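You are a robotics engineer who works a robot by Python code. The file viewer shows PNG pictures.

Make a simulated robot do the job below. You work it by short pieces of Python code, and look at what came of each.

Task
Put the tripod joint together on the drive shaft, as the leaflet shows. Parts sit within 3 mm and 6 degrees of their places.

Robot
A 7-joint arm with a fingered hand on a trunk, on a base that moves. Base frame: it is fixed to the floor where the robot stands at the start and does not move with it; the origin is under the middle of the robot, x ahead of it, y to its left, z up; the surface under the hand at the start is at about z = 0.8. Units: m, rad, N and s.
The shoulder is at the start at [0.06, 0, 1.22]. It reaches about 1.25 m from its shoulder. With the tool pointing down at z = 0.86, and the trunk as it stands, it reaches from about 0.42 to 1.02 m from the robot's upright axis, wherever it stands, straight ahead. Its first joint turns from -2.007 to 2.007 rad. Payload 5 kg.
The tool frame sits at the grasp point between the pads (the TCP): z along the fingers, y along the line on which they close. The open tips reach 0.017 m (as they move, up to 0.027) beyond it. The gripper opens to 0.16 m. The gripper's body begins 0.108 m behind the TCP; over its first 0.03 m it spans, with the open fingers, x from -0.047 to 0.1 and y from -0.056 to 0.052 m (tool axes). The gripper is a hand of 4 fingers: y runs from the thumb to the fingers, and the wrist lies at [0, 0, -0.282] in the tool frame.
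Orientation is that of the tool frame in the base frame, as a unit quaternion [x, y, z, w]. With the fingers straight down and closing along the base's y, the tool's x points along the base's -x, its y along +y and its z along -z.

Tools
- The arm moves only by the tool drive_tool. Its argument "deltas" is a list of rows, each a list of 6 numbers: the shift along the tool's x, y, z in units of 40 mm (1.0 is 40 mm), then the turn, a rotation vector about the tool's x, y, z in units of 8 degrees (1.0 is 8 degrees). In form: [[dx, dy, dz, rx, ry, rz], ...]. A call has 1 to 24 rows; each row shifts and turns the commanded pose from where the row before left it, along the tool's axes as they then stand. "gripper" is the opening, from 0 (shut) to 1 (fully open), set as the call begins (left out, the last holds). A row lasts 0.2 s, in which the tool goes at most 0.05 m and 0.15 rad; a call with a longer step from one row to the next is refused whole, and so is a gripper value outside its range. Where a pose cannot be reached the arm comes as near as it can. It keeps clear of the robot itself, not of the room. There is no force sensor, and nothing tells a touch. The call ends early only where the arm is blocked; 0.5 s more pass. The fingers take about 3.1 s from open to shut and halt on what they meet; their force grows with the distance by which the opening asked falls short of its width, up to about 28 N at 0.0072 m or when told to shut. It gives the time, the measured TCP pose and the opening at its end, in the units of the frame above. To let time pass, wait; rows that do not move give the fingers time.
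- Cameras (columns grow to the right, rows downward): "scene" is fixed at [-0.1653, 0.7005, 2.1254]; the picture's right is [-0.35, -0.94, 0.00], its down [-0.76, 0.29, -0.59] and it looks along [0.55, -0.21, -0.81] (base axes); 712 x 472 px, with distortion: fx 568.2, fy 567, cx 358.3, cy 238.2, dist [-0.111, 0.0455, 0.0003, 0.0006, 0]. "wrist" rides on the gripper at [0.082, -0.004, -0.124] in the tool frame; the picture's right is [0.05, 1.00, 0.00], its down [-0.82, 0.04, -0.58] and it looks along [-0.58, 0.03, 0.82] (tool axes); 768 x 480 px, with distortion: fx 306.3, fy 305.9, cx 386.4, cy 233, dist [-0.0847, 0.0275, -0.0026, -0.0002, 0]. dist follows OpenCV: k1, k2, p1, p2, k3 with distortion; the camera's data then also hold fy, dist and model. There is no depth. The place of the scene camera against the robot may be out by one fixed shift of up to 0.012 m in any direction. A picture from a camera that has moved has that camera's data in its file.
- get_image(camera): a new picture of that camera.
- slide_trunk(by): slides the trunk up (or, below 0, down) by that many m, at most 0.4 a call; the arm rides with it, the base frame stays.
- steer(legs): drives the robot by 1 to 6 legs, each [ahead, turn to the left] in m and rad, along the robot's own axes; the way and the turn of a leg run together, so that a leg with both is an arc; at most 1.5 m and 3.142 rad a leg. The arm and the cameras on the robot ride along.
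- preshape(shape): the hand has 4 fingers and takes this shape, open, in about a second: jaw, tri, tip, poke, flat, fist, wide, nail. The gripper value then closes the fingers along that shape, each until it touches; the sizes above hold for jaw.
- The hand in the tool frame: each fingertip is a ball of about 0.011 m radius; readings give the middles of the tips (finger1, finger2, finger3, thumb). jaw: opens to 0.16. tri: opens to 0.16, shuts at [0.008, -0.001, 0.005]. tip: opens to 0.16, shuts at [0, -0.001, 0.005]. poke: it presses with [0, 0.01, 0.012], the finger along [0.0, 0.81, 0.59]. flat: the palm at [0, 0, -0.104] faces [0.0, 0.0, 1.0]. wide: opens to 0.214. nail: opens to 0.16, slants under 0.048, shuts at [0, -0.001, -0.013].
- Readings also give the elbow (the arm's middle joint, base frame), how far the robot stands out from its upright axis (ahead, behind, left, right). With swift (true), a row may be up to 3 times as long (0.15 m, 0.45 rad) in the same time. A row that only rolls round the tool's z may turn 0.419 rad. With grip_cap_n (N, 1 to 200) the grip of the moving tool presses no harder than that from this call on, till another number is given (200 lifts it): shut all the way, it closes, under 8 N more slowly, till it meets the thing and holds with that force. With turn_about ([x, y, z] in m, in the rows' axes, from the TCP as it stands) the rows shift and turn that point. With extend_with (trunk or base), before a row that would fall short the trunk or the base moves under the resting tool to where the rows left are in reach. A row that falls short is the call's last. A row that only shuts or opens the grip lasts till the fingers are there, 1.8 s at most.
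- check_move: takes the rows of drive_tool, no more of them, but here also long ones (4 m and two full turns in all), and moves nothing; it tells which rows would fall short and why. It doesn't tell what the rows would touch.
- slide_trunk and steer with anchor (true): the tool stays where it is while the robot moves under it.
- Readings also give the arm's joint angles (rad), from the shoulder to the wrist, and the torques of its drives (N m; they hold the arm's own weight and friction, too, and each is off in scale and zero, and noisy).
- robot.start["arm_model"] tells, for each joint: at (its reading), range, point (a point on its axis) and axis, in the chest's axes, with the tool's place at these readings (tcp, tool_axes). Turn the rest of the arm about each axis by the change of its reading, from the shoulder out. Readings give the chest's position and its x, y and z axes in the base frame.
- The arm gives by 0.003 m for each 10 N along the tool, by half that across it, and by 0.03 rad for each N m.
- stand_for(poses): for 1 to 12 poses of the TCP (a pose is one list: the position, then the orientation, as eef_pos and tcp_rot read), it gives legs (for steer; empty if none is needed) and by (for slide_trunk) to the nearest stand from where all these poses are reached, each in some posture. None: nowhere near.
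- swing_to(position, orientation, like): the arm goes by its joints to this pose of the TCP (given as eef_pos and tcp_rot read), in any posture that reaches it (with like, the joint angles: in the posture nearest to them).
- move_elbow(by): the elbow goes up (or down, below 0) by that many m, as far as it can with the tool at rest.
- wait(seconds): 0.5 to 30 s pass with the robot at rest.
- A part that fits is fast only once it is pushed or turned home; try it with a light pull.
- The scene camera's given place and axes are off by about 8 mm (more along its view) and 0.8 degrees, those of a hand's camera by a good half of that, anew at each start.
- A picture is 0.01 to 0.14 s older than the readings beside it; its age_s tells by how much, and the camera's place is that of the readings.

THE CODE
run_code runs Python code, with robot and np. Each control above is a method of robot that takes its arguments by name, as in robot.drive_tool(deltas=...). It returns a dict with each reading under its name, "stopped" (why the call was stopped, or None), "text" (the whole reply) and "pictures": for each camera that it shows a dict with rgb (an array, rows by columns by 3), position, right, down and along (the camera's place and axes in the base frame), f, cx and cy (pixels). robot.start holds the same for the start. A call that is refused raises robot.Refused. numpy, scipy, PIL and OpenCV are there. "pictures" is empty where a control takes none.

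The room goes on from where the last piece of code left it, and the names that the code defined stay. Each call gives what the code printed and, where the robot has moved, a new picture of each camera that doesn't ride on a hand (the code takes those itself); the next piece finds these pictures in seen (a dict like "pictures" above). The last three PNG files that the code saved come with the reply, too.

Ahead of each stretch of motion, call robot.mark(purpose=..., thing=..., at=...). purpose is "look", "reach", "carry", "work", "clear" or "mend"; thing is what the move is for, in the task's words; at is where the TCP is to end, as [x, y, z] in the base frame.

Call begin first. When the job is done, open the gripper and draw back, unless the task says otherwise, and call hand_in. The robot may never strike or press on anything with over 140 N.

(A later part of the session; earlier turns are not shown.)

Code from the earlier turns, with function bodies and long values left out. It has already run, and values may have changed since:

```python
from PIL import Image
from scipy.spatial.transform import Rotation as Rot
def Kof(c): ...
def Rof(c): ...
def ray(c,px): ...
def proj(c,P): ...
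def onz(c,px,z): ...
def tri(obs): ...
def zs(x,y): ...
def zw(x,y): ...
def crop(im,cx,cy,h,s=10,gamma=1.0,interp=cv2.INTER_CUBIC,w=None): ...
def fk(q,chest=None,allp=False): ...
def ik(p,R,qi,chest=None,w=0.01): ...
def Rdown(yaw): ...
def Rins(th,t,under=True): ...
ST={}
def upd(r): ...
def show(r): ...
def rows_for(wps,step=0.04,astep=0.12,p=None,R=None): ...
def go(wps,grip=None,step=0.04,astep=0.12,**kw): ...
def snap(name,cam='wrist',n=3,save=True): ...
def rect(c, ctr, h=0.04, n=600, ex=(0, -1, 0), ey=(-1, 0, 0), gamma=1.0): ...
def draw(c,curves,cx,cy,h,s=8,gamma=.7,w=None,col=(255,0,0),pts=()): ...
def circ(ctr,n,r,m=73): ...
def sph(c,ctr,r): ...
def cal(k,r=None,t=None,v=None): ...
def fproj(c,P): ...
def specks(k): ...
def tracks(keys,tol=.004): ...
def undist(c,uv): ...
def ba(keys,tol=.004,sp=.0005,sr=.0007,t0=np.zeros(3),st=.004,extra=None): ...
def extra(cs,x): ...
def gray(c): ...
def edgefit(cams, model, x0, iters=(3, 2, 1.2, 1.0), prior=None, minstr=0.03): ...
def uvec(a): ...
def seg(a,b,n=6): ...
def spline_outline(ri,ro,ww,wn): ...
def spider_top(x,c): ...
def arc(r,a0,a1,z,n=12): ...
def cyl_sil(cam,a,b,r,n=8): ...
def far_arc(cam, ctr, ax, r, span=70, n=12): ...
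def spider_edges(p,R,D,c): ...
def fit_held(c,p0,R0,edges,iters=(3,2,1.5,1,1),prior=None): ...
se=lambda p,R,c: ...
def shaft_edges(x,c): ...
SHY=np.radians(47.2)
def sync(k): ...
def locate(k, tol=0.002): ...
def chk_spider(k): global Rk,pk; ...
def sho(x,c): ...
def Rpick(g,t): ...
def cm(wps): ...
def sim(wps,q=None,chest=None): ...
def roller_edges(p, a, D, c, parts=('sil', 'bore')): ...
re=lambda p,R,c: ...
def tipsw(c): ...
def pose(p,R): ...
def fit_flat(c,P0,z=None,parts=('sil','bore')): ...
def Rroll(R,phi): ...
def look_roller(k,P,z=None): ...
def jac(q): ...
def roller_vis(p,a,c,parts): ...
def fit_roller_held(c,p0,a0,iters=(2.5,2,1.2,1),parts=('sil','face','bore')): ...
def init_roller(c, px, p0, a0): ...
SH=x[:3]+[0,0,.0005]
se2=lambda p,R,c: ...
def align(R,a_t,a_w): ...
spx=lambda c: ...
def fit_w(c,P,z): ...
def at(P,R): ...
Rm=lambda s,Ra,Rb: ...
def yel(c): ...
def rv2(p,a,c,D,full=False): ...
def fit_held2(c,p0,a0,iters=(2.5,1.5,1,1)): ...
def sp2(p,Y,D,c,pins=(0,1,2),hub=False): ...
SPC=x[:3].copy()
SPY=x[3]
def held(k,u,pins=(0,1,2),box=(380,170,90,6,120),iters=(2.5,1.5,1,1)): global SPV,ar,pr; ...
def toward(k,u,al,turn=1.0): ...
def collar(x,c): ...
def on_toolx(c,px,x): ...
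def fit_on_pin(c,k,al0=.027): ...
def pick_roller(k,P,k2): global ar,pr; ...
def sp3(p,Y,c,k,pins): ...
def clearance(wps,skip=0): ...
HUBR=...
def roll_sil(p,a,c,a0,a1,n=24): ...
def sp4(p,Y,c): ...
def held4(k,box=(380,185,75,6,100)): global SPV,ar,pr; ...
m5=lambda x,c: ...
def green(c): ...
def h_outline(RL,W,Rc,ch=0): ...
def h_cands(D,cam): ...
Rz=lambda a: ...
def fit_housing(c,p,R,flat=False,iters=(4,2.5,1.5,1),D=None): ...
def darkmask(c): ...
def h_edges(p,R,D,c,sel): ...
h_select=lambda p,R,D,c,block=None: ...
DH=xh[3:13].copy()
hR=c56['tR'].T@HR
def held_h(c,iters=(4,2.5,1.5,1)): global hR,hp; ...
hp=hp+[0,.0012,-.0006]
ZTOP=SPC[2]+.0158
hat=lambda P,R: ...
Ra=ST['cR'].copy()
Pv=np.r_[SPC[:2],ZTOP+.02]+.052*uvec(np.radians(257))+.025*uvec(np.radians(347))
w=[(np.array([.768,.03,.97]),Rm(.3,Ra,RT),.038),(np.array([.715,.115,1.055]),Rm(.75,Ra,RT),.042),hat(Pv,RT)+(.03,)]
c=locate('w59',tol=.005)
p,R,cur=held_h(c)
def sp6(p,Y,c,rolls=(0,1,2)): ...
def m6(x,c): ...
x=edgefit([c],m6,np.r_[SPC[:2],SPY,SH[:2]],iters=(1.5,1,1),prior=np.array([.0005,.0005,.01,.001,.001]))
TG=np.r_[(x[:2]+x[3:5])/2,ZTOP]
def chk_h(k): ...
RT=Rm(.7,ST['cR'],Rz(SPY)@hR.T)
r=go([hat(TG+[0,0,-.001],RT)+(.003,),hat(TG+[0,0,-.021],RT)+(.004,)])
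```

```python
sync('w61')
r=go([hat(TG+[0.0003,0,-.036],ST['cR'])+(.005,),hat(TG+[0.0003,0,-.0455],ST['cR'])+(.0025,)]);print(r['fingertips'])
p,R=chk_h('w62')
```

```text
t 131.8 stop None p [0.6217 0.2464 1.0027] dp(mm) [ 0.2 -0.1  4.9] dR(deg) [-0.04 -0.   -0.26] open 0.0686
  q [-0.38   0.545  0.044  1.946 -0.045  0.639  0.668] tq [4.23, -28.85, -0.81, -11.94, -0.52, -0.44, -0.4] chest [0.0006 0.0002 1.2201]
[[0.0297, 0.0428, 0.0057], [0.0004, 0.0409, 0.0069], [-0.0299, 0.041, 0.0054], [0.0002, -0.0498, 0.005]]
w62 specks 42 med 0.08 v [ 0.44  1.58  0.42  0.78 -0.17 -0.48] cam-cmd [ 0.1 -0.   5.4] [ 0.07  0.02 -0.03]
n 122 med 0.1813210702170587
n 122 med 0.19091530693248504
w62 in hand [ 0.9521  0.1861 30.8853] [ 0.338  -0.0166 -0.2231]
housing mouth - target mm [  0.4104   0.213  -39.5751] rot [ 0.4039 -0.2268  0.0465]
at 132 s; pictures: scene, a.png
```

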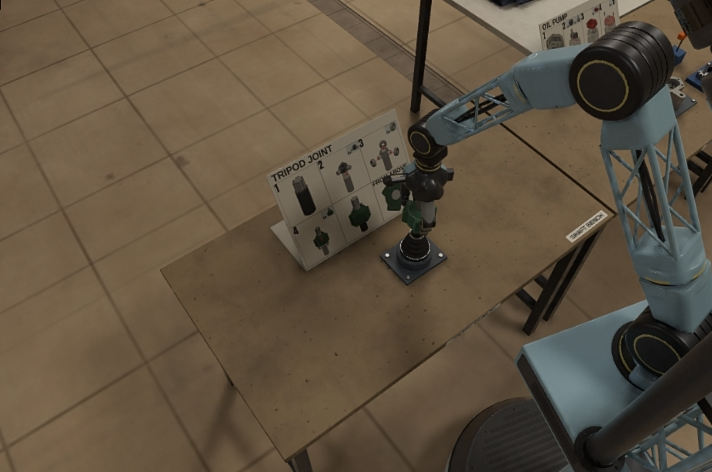

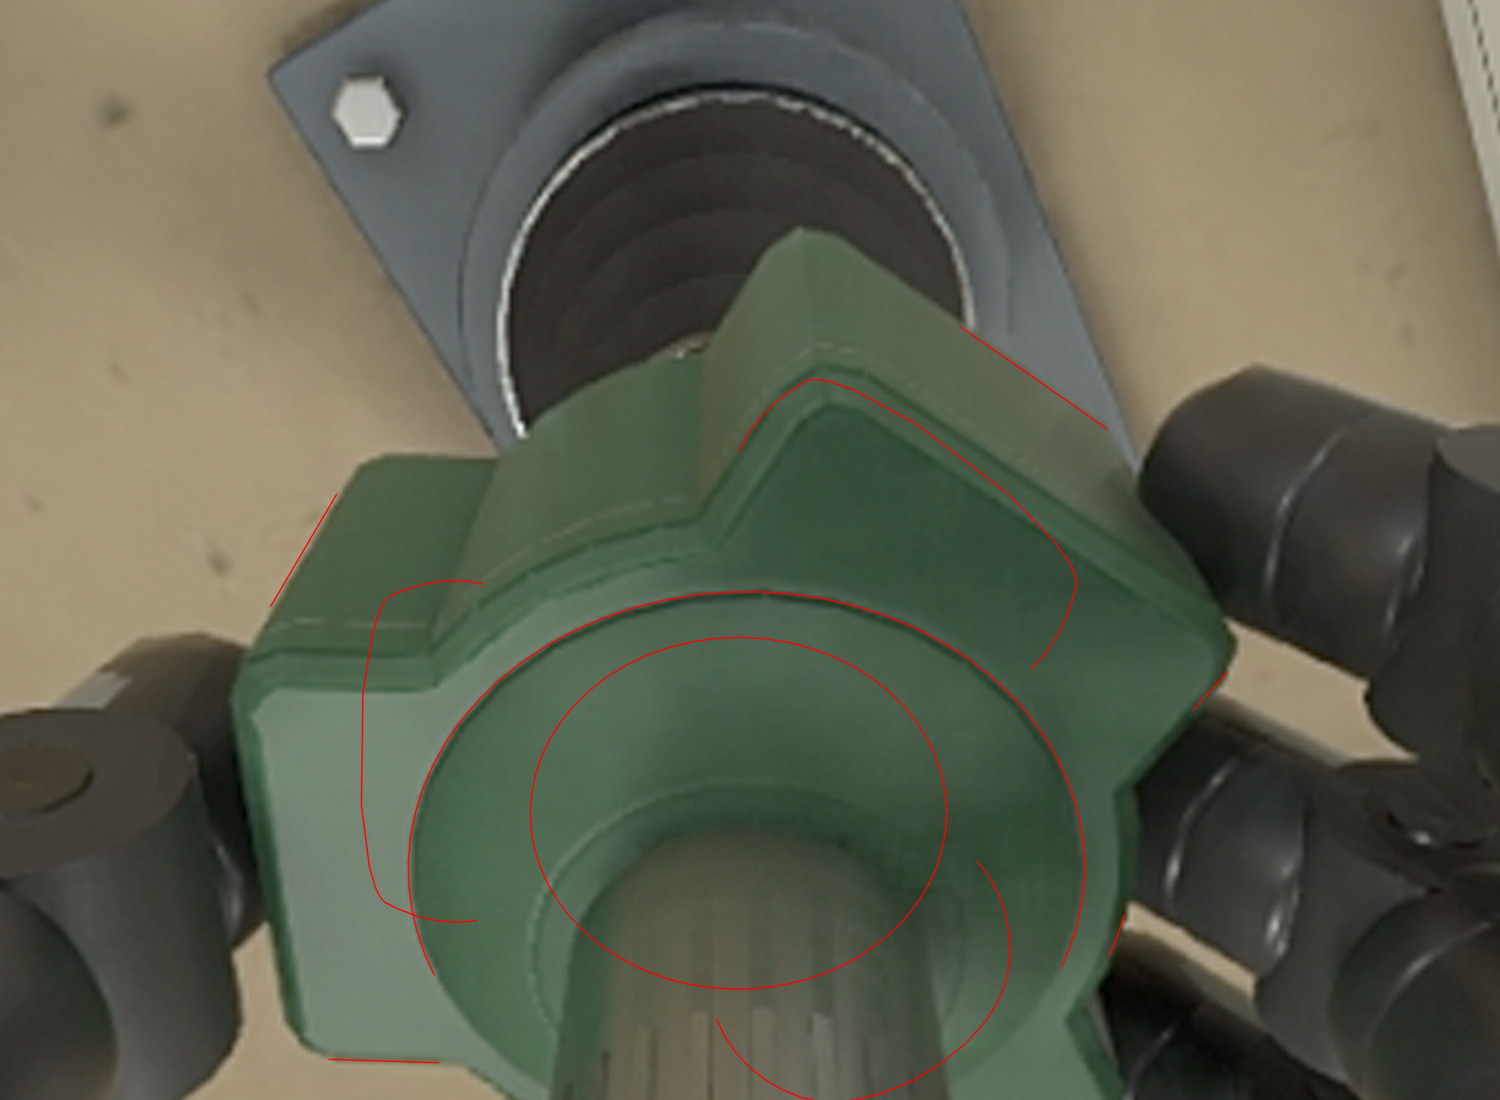

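```python
c=cal('w62');u=R@uvec(0)
for px in [(230+850/5,55+347/5),(230+330/5,55+623/5)]:
    o,d=ray(c,px);o=R.T@(o-p);d=R.T@d
    s=(DH[0]-o[0])/d[0] if px[0]>350 else ((-DH[1]/2-o@uvec(2*np.pi/3+np.pi/2))/(d@uvec(2*np.pi/3+np.pi/2)))
    print('seam at',(o+s*d)*1e3)
sync('w62');p0=ST['cp'].copy()
robot.mark(purpose='clear',thing='housing',at=(p0+[0,0,.13]).tolist())
r=go([(p0+[0,0,.0035],None,.002)]);ST['cp']=p0-[0,0,.0015]
r=go([(ST['cp'],None)]*5,grip=.11/.16);print(r['fingertips'])
snap('w63',save=False)
r=go([(p0+[0,0,.02],None,.012),(p0+[0,0,.13],None,.03)]);print(r['fingertips'])
snap('w64',save=False);c=locate('w64',tol=.005)
pf,Rf,cur=fit_housing(c,p,R);print('housing mouth - target mm',(pf-TG)*1e3,'to shaft axis',(pf-SH)[:2]*1e3,'rot',np.degrees(Rot.from_matrix(Rf@Rz(-SPY)).as_rotvec()))
Image.fromarray(draw(c,cur,*fproj(c,pf+[0,0,.05])[0][0].round(),95,5,.7,w=130)).save('a.png')
s=snap('s2','scene',save=False);Image.fromarray(crop(s['rgb'],380,235,110,4.5,.7,w=170)).save('b.png')
```

```text
seam at [40.4473 16.8563 37.5862]
seam at [ 0.4648 39.6058 38.2789]
t 132.4 stop None p [0.6214 0.2467 1.0031] dp(mm) [-0.1  0.2 -3.6] dR(deg) [-0.11 -0.02 -0.23] open 0.0686
  q [-0.382  0.543  0.042  1.946 -0.045  0.641  0.67 ] tq [1.62, -34.78, 0.48, -13.72, -0.18, -0.08, -0.33] chest [0.0009 0.0002 1.2198]
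t 135.0 stop None p [0.6219 0.2475 1.0034] dp(mm) [0.4 1.  1.7] dR(deg) [-0.19 -0.09 -0.23] open 0.1087
  q [-0.384  0.545  0.042  1.946 -0.045  0.637  0.672] tq [2.56, -31.89, -0.23, -13.32, -0.3, -0.42, -0.39] chest [0.0007 0.0001 1.2199]
[[0.0297, 0.0649, 0.0053], [-0.0001, 0.0643, 0.007], [-0.0303, 0.0649, 0.0064], [0.0, -0.0685, 0.004]]
t 136.9 stop None p [0.6212 0.2467 1.1322] dp(mm) [-0.3  0.2 -1. ] dR(deg) [-0.19 -0.09 -0.23] open 0.1088
  q [-0.379  0.375  0.049  1.873 -0.031  0.881  0.658] tq [2.18, -28.33, -0.26, -15.54, -0.29, -0.37, -0.35] chest [0.0007 0.0001 1.2199]
[[0.0297, 0.0649, 0.0053], [-0.0001, 0.0643, 0.007], [-0.0303, 0.0649, 0.0064], [0.0, -0.0685, 0.004]]
w64 specks 85 med 0.08 v [ 0.58  0.21 -0.94  2.26 -0.77  0.54] cam-cmd [-0.2  1.1 -1. ] [-0.1  -0.03  0.03]
n 159 med 0.12257521256744983
n 165 med 0.1062743212053349
housing mouth - target mm [  0.3108   1.2422 -39.0159] to shaft axis [0.5384 0.7913] rot [ 0.8916 -0.0319 -0.4487]
at 137 s; pictures: scene, a.png, b.png
```

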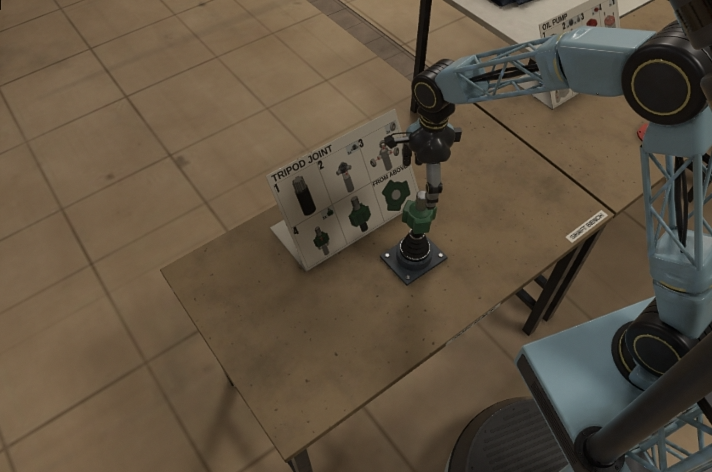

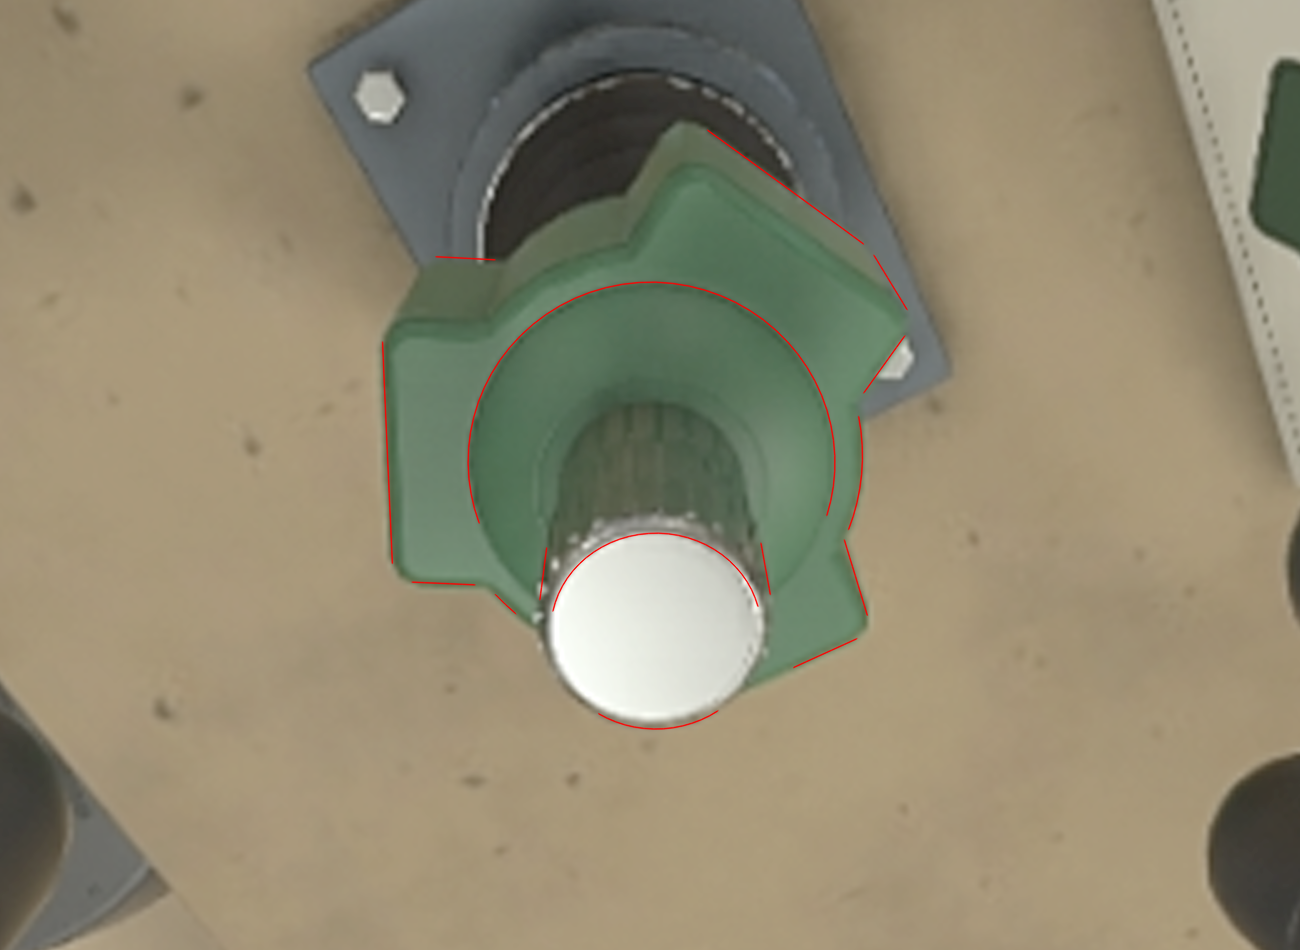

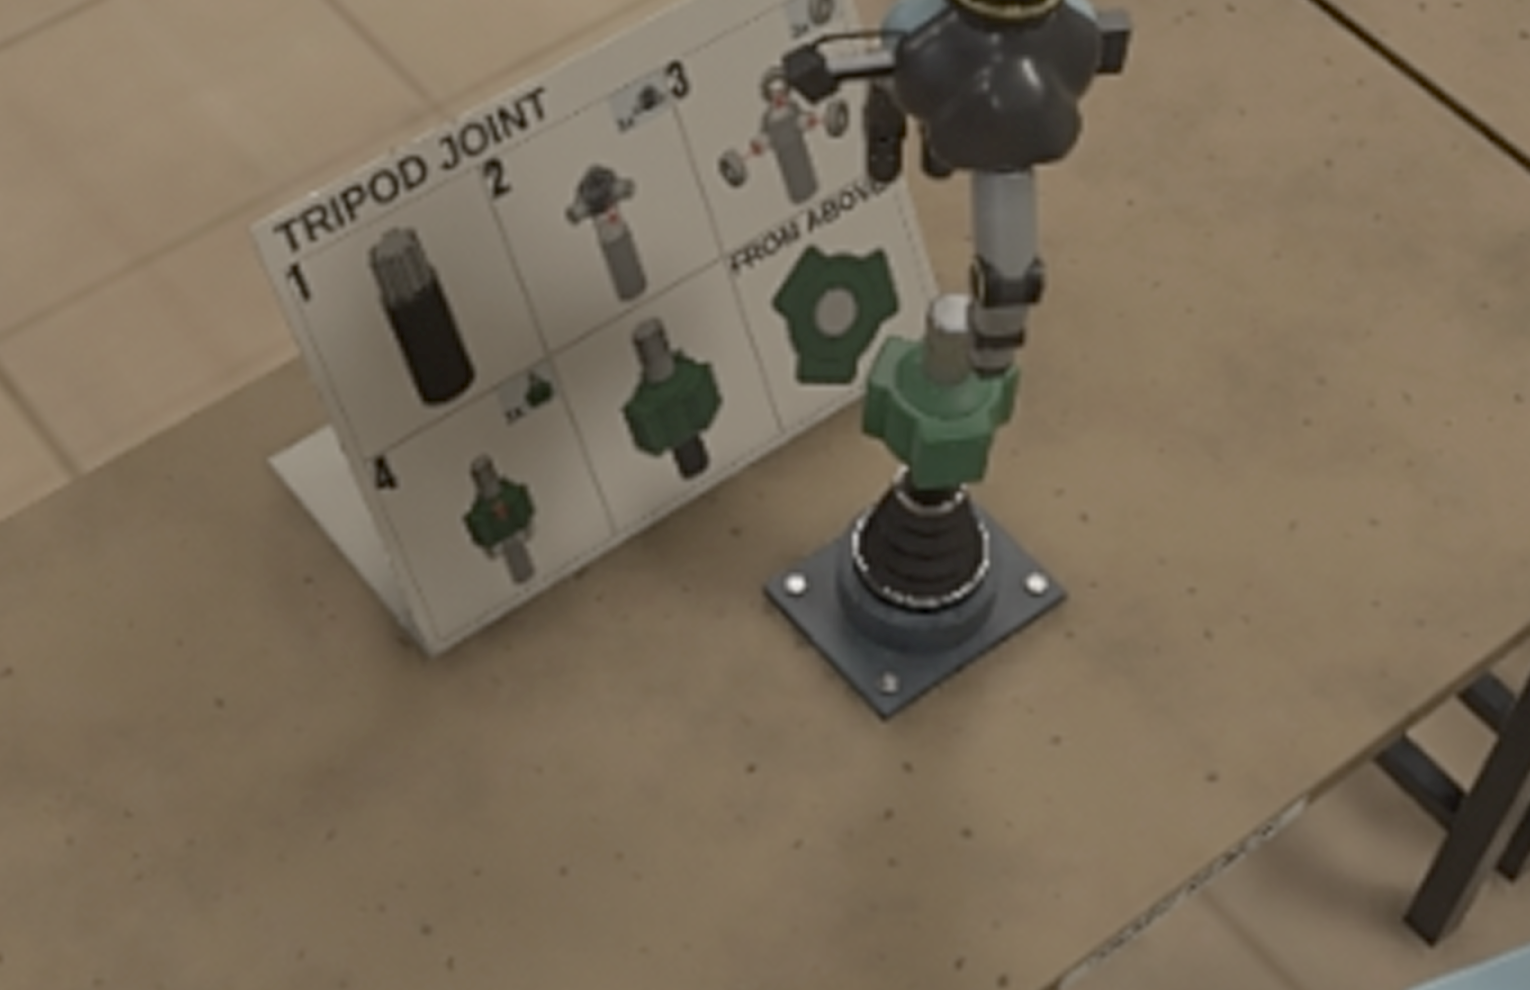

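```python
tgt=np.array(ST['cp'])+np.array([-0.05,-0.02,0.10])
robot.mark(purpose='clear',thing='housing',at=[float(v) for v in tgt])
r=go([(tgt,None)],grip=1)
print(ST['cp'])
try:
    print(r['text'][:800])
except Exception as e:
    print(type(r), e)
```

```text
t 138.1 stop None p [0.5695 0.2281 1.2302] dp(mm) [-2.   1.6 -3. ] dR(deg) [-0.19 -0.09 -0.23] open 0.1589
  q [-0.375  0.183  0.054  1.904 -0.019  1.038  0.654] tq [2.98, -21.36, -0.57, -16.95, -0.25, -0.45, -0.4] chest [ 0.0004 -0.0001  1.2199]
[0.5715 0.2265 1.2332]
clock: 138.1
eef_pos: [0.5695, 0.2281, 1.2302]
tcp_rot: [0.78, 0.626, 0.006, 0.005]
opening: 0.1589
shape: jaw
fingertips: [[0.0299, 0.0902, 0.0063], [-0.0005, 0.0912, 0.006], [-0.0297, 0.0909, 0.0061], [0.0, -0.0906, 0.005]]
joint angles: [-0.375, 0.183, 0.054, 1.904, -0.019, 1.038, 0.654]
joint torques: [2.98, -21.36, -0.57, -16.95, -0.25, -0.45, -0.4]
elbow: [0.1835, 0.0517, 1.7011]
joints allow a turn about the tool's z of: [2.443, -3.84]
trunk travel left (down, up): [-0.575, 0.415]
robot x, y, heading: [0.0006, 0.003, -0.002]
stands out: [0.68, 0.31, 0.35, 0.35]
chest position: [0.0004, -0.0001, 1.2199]
chest axes: [[1.0, 0.0, 0.0002], [0.0, 1.0, 0.0], [-0.0002, 0.0, 1.0]]
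at 138 s; pictures: scene
```

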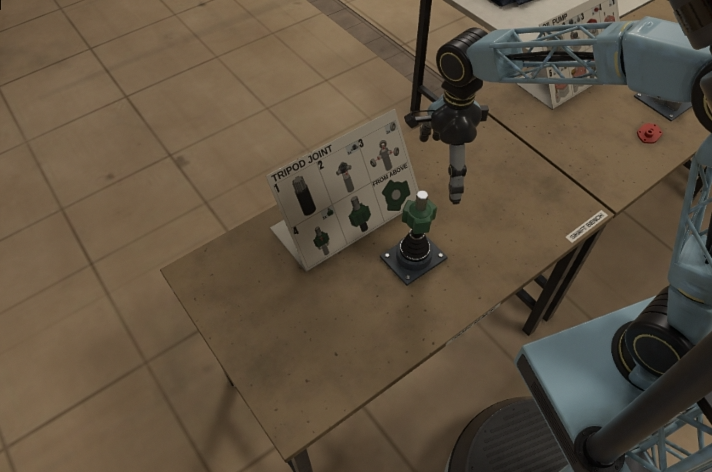

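```python
from PIL import Image
w=robot.get_image(camera='wrist')
pic=w['pictures']['wrist']
Image.fromarray(np.asarray(pic['rgb']).astype(np.uint8)).resize((1536,960),Image.LANCZOS).save('final_wrist.png')
s=robot.get_image(camera='scene')['pictures']['scene']
Image.fromarray(np.asarray(s['rgb']).astype(np.uint8)).crop((255,100,495,300)).resize((1200,1000),Image.LANCZOS).save('final_scene.png')
```

```text
at 138 s; pictures: final_wrist.png, final_scene.png
```

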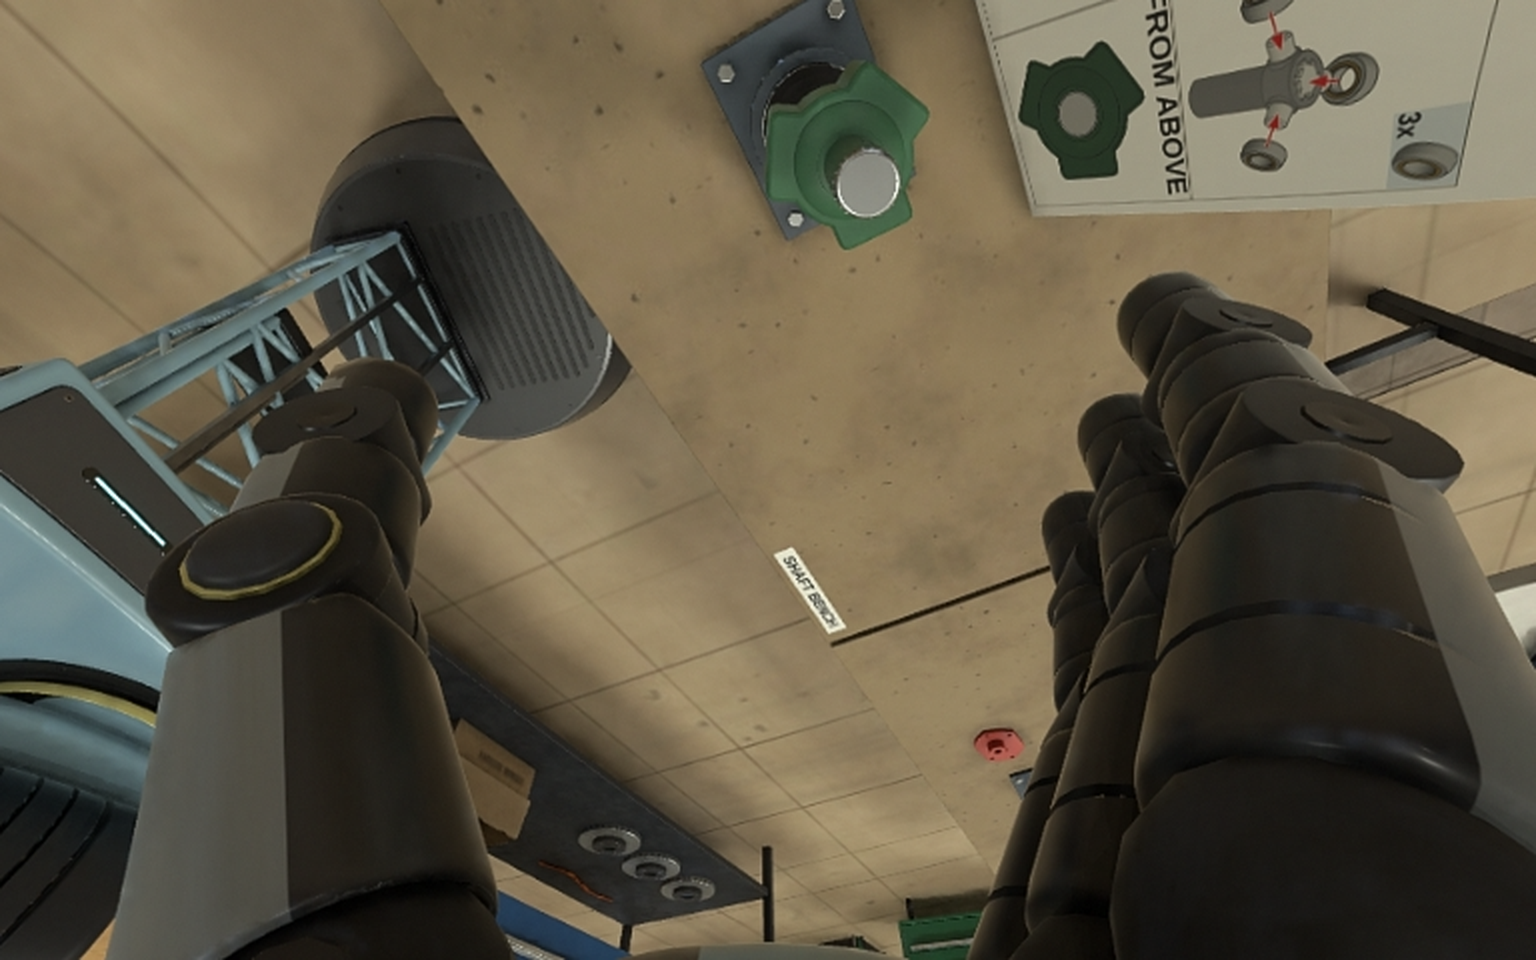

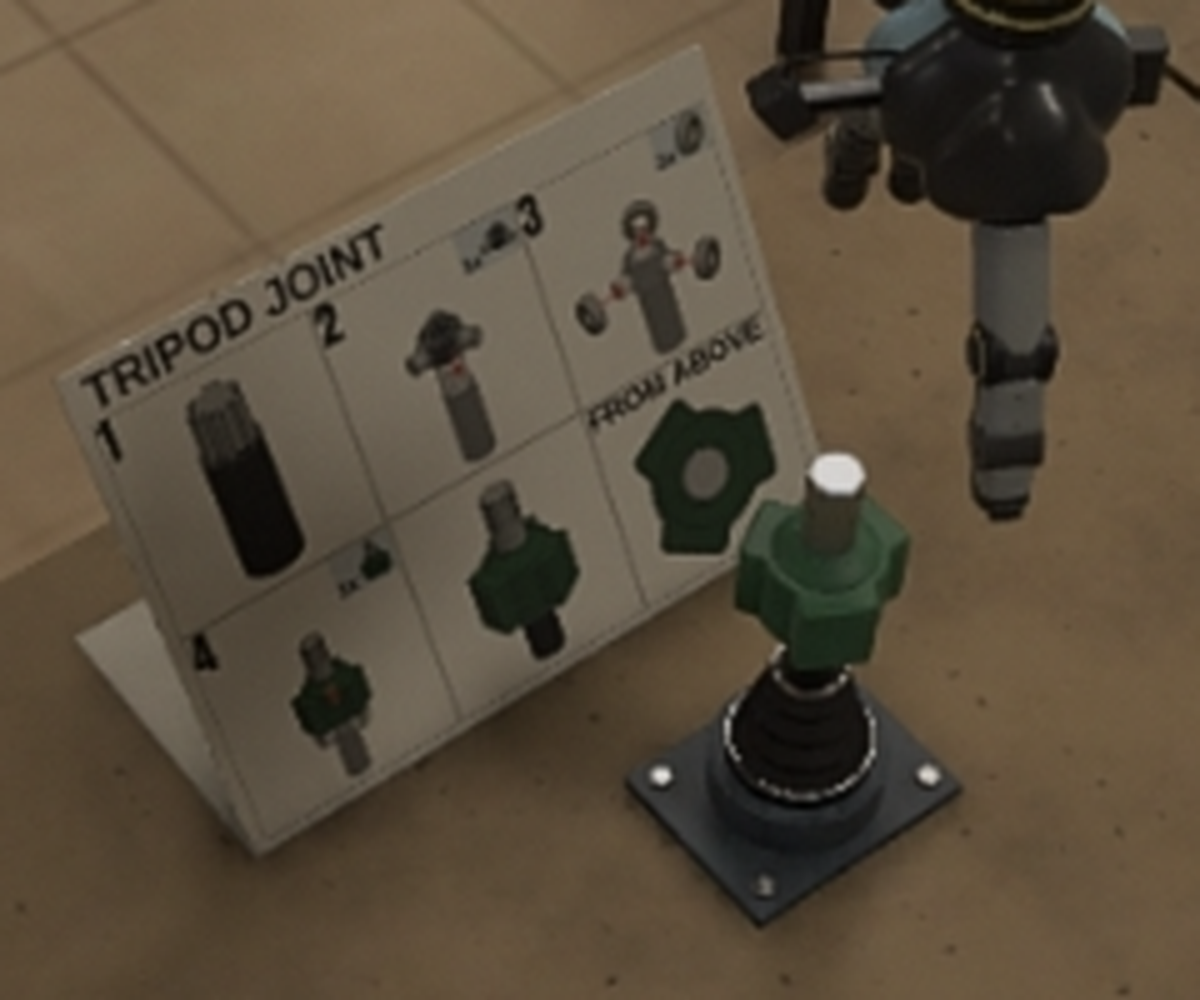

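Request:
hand_in()

```text
Handed in.
```

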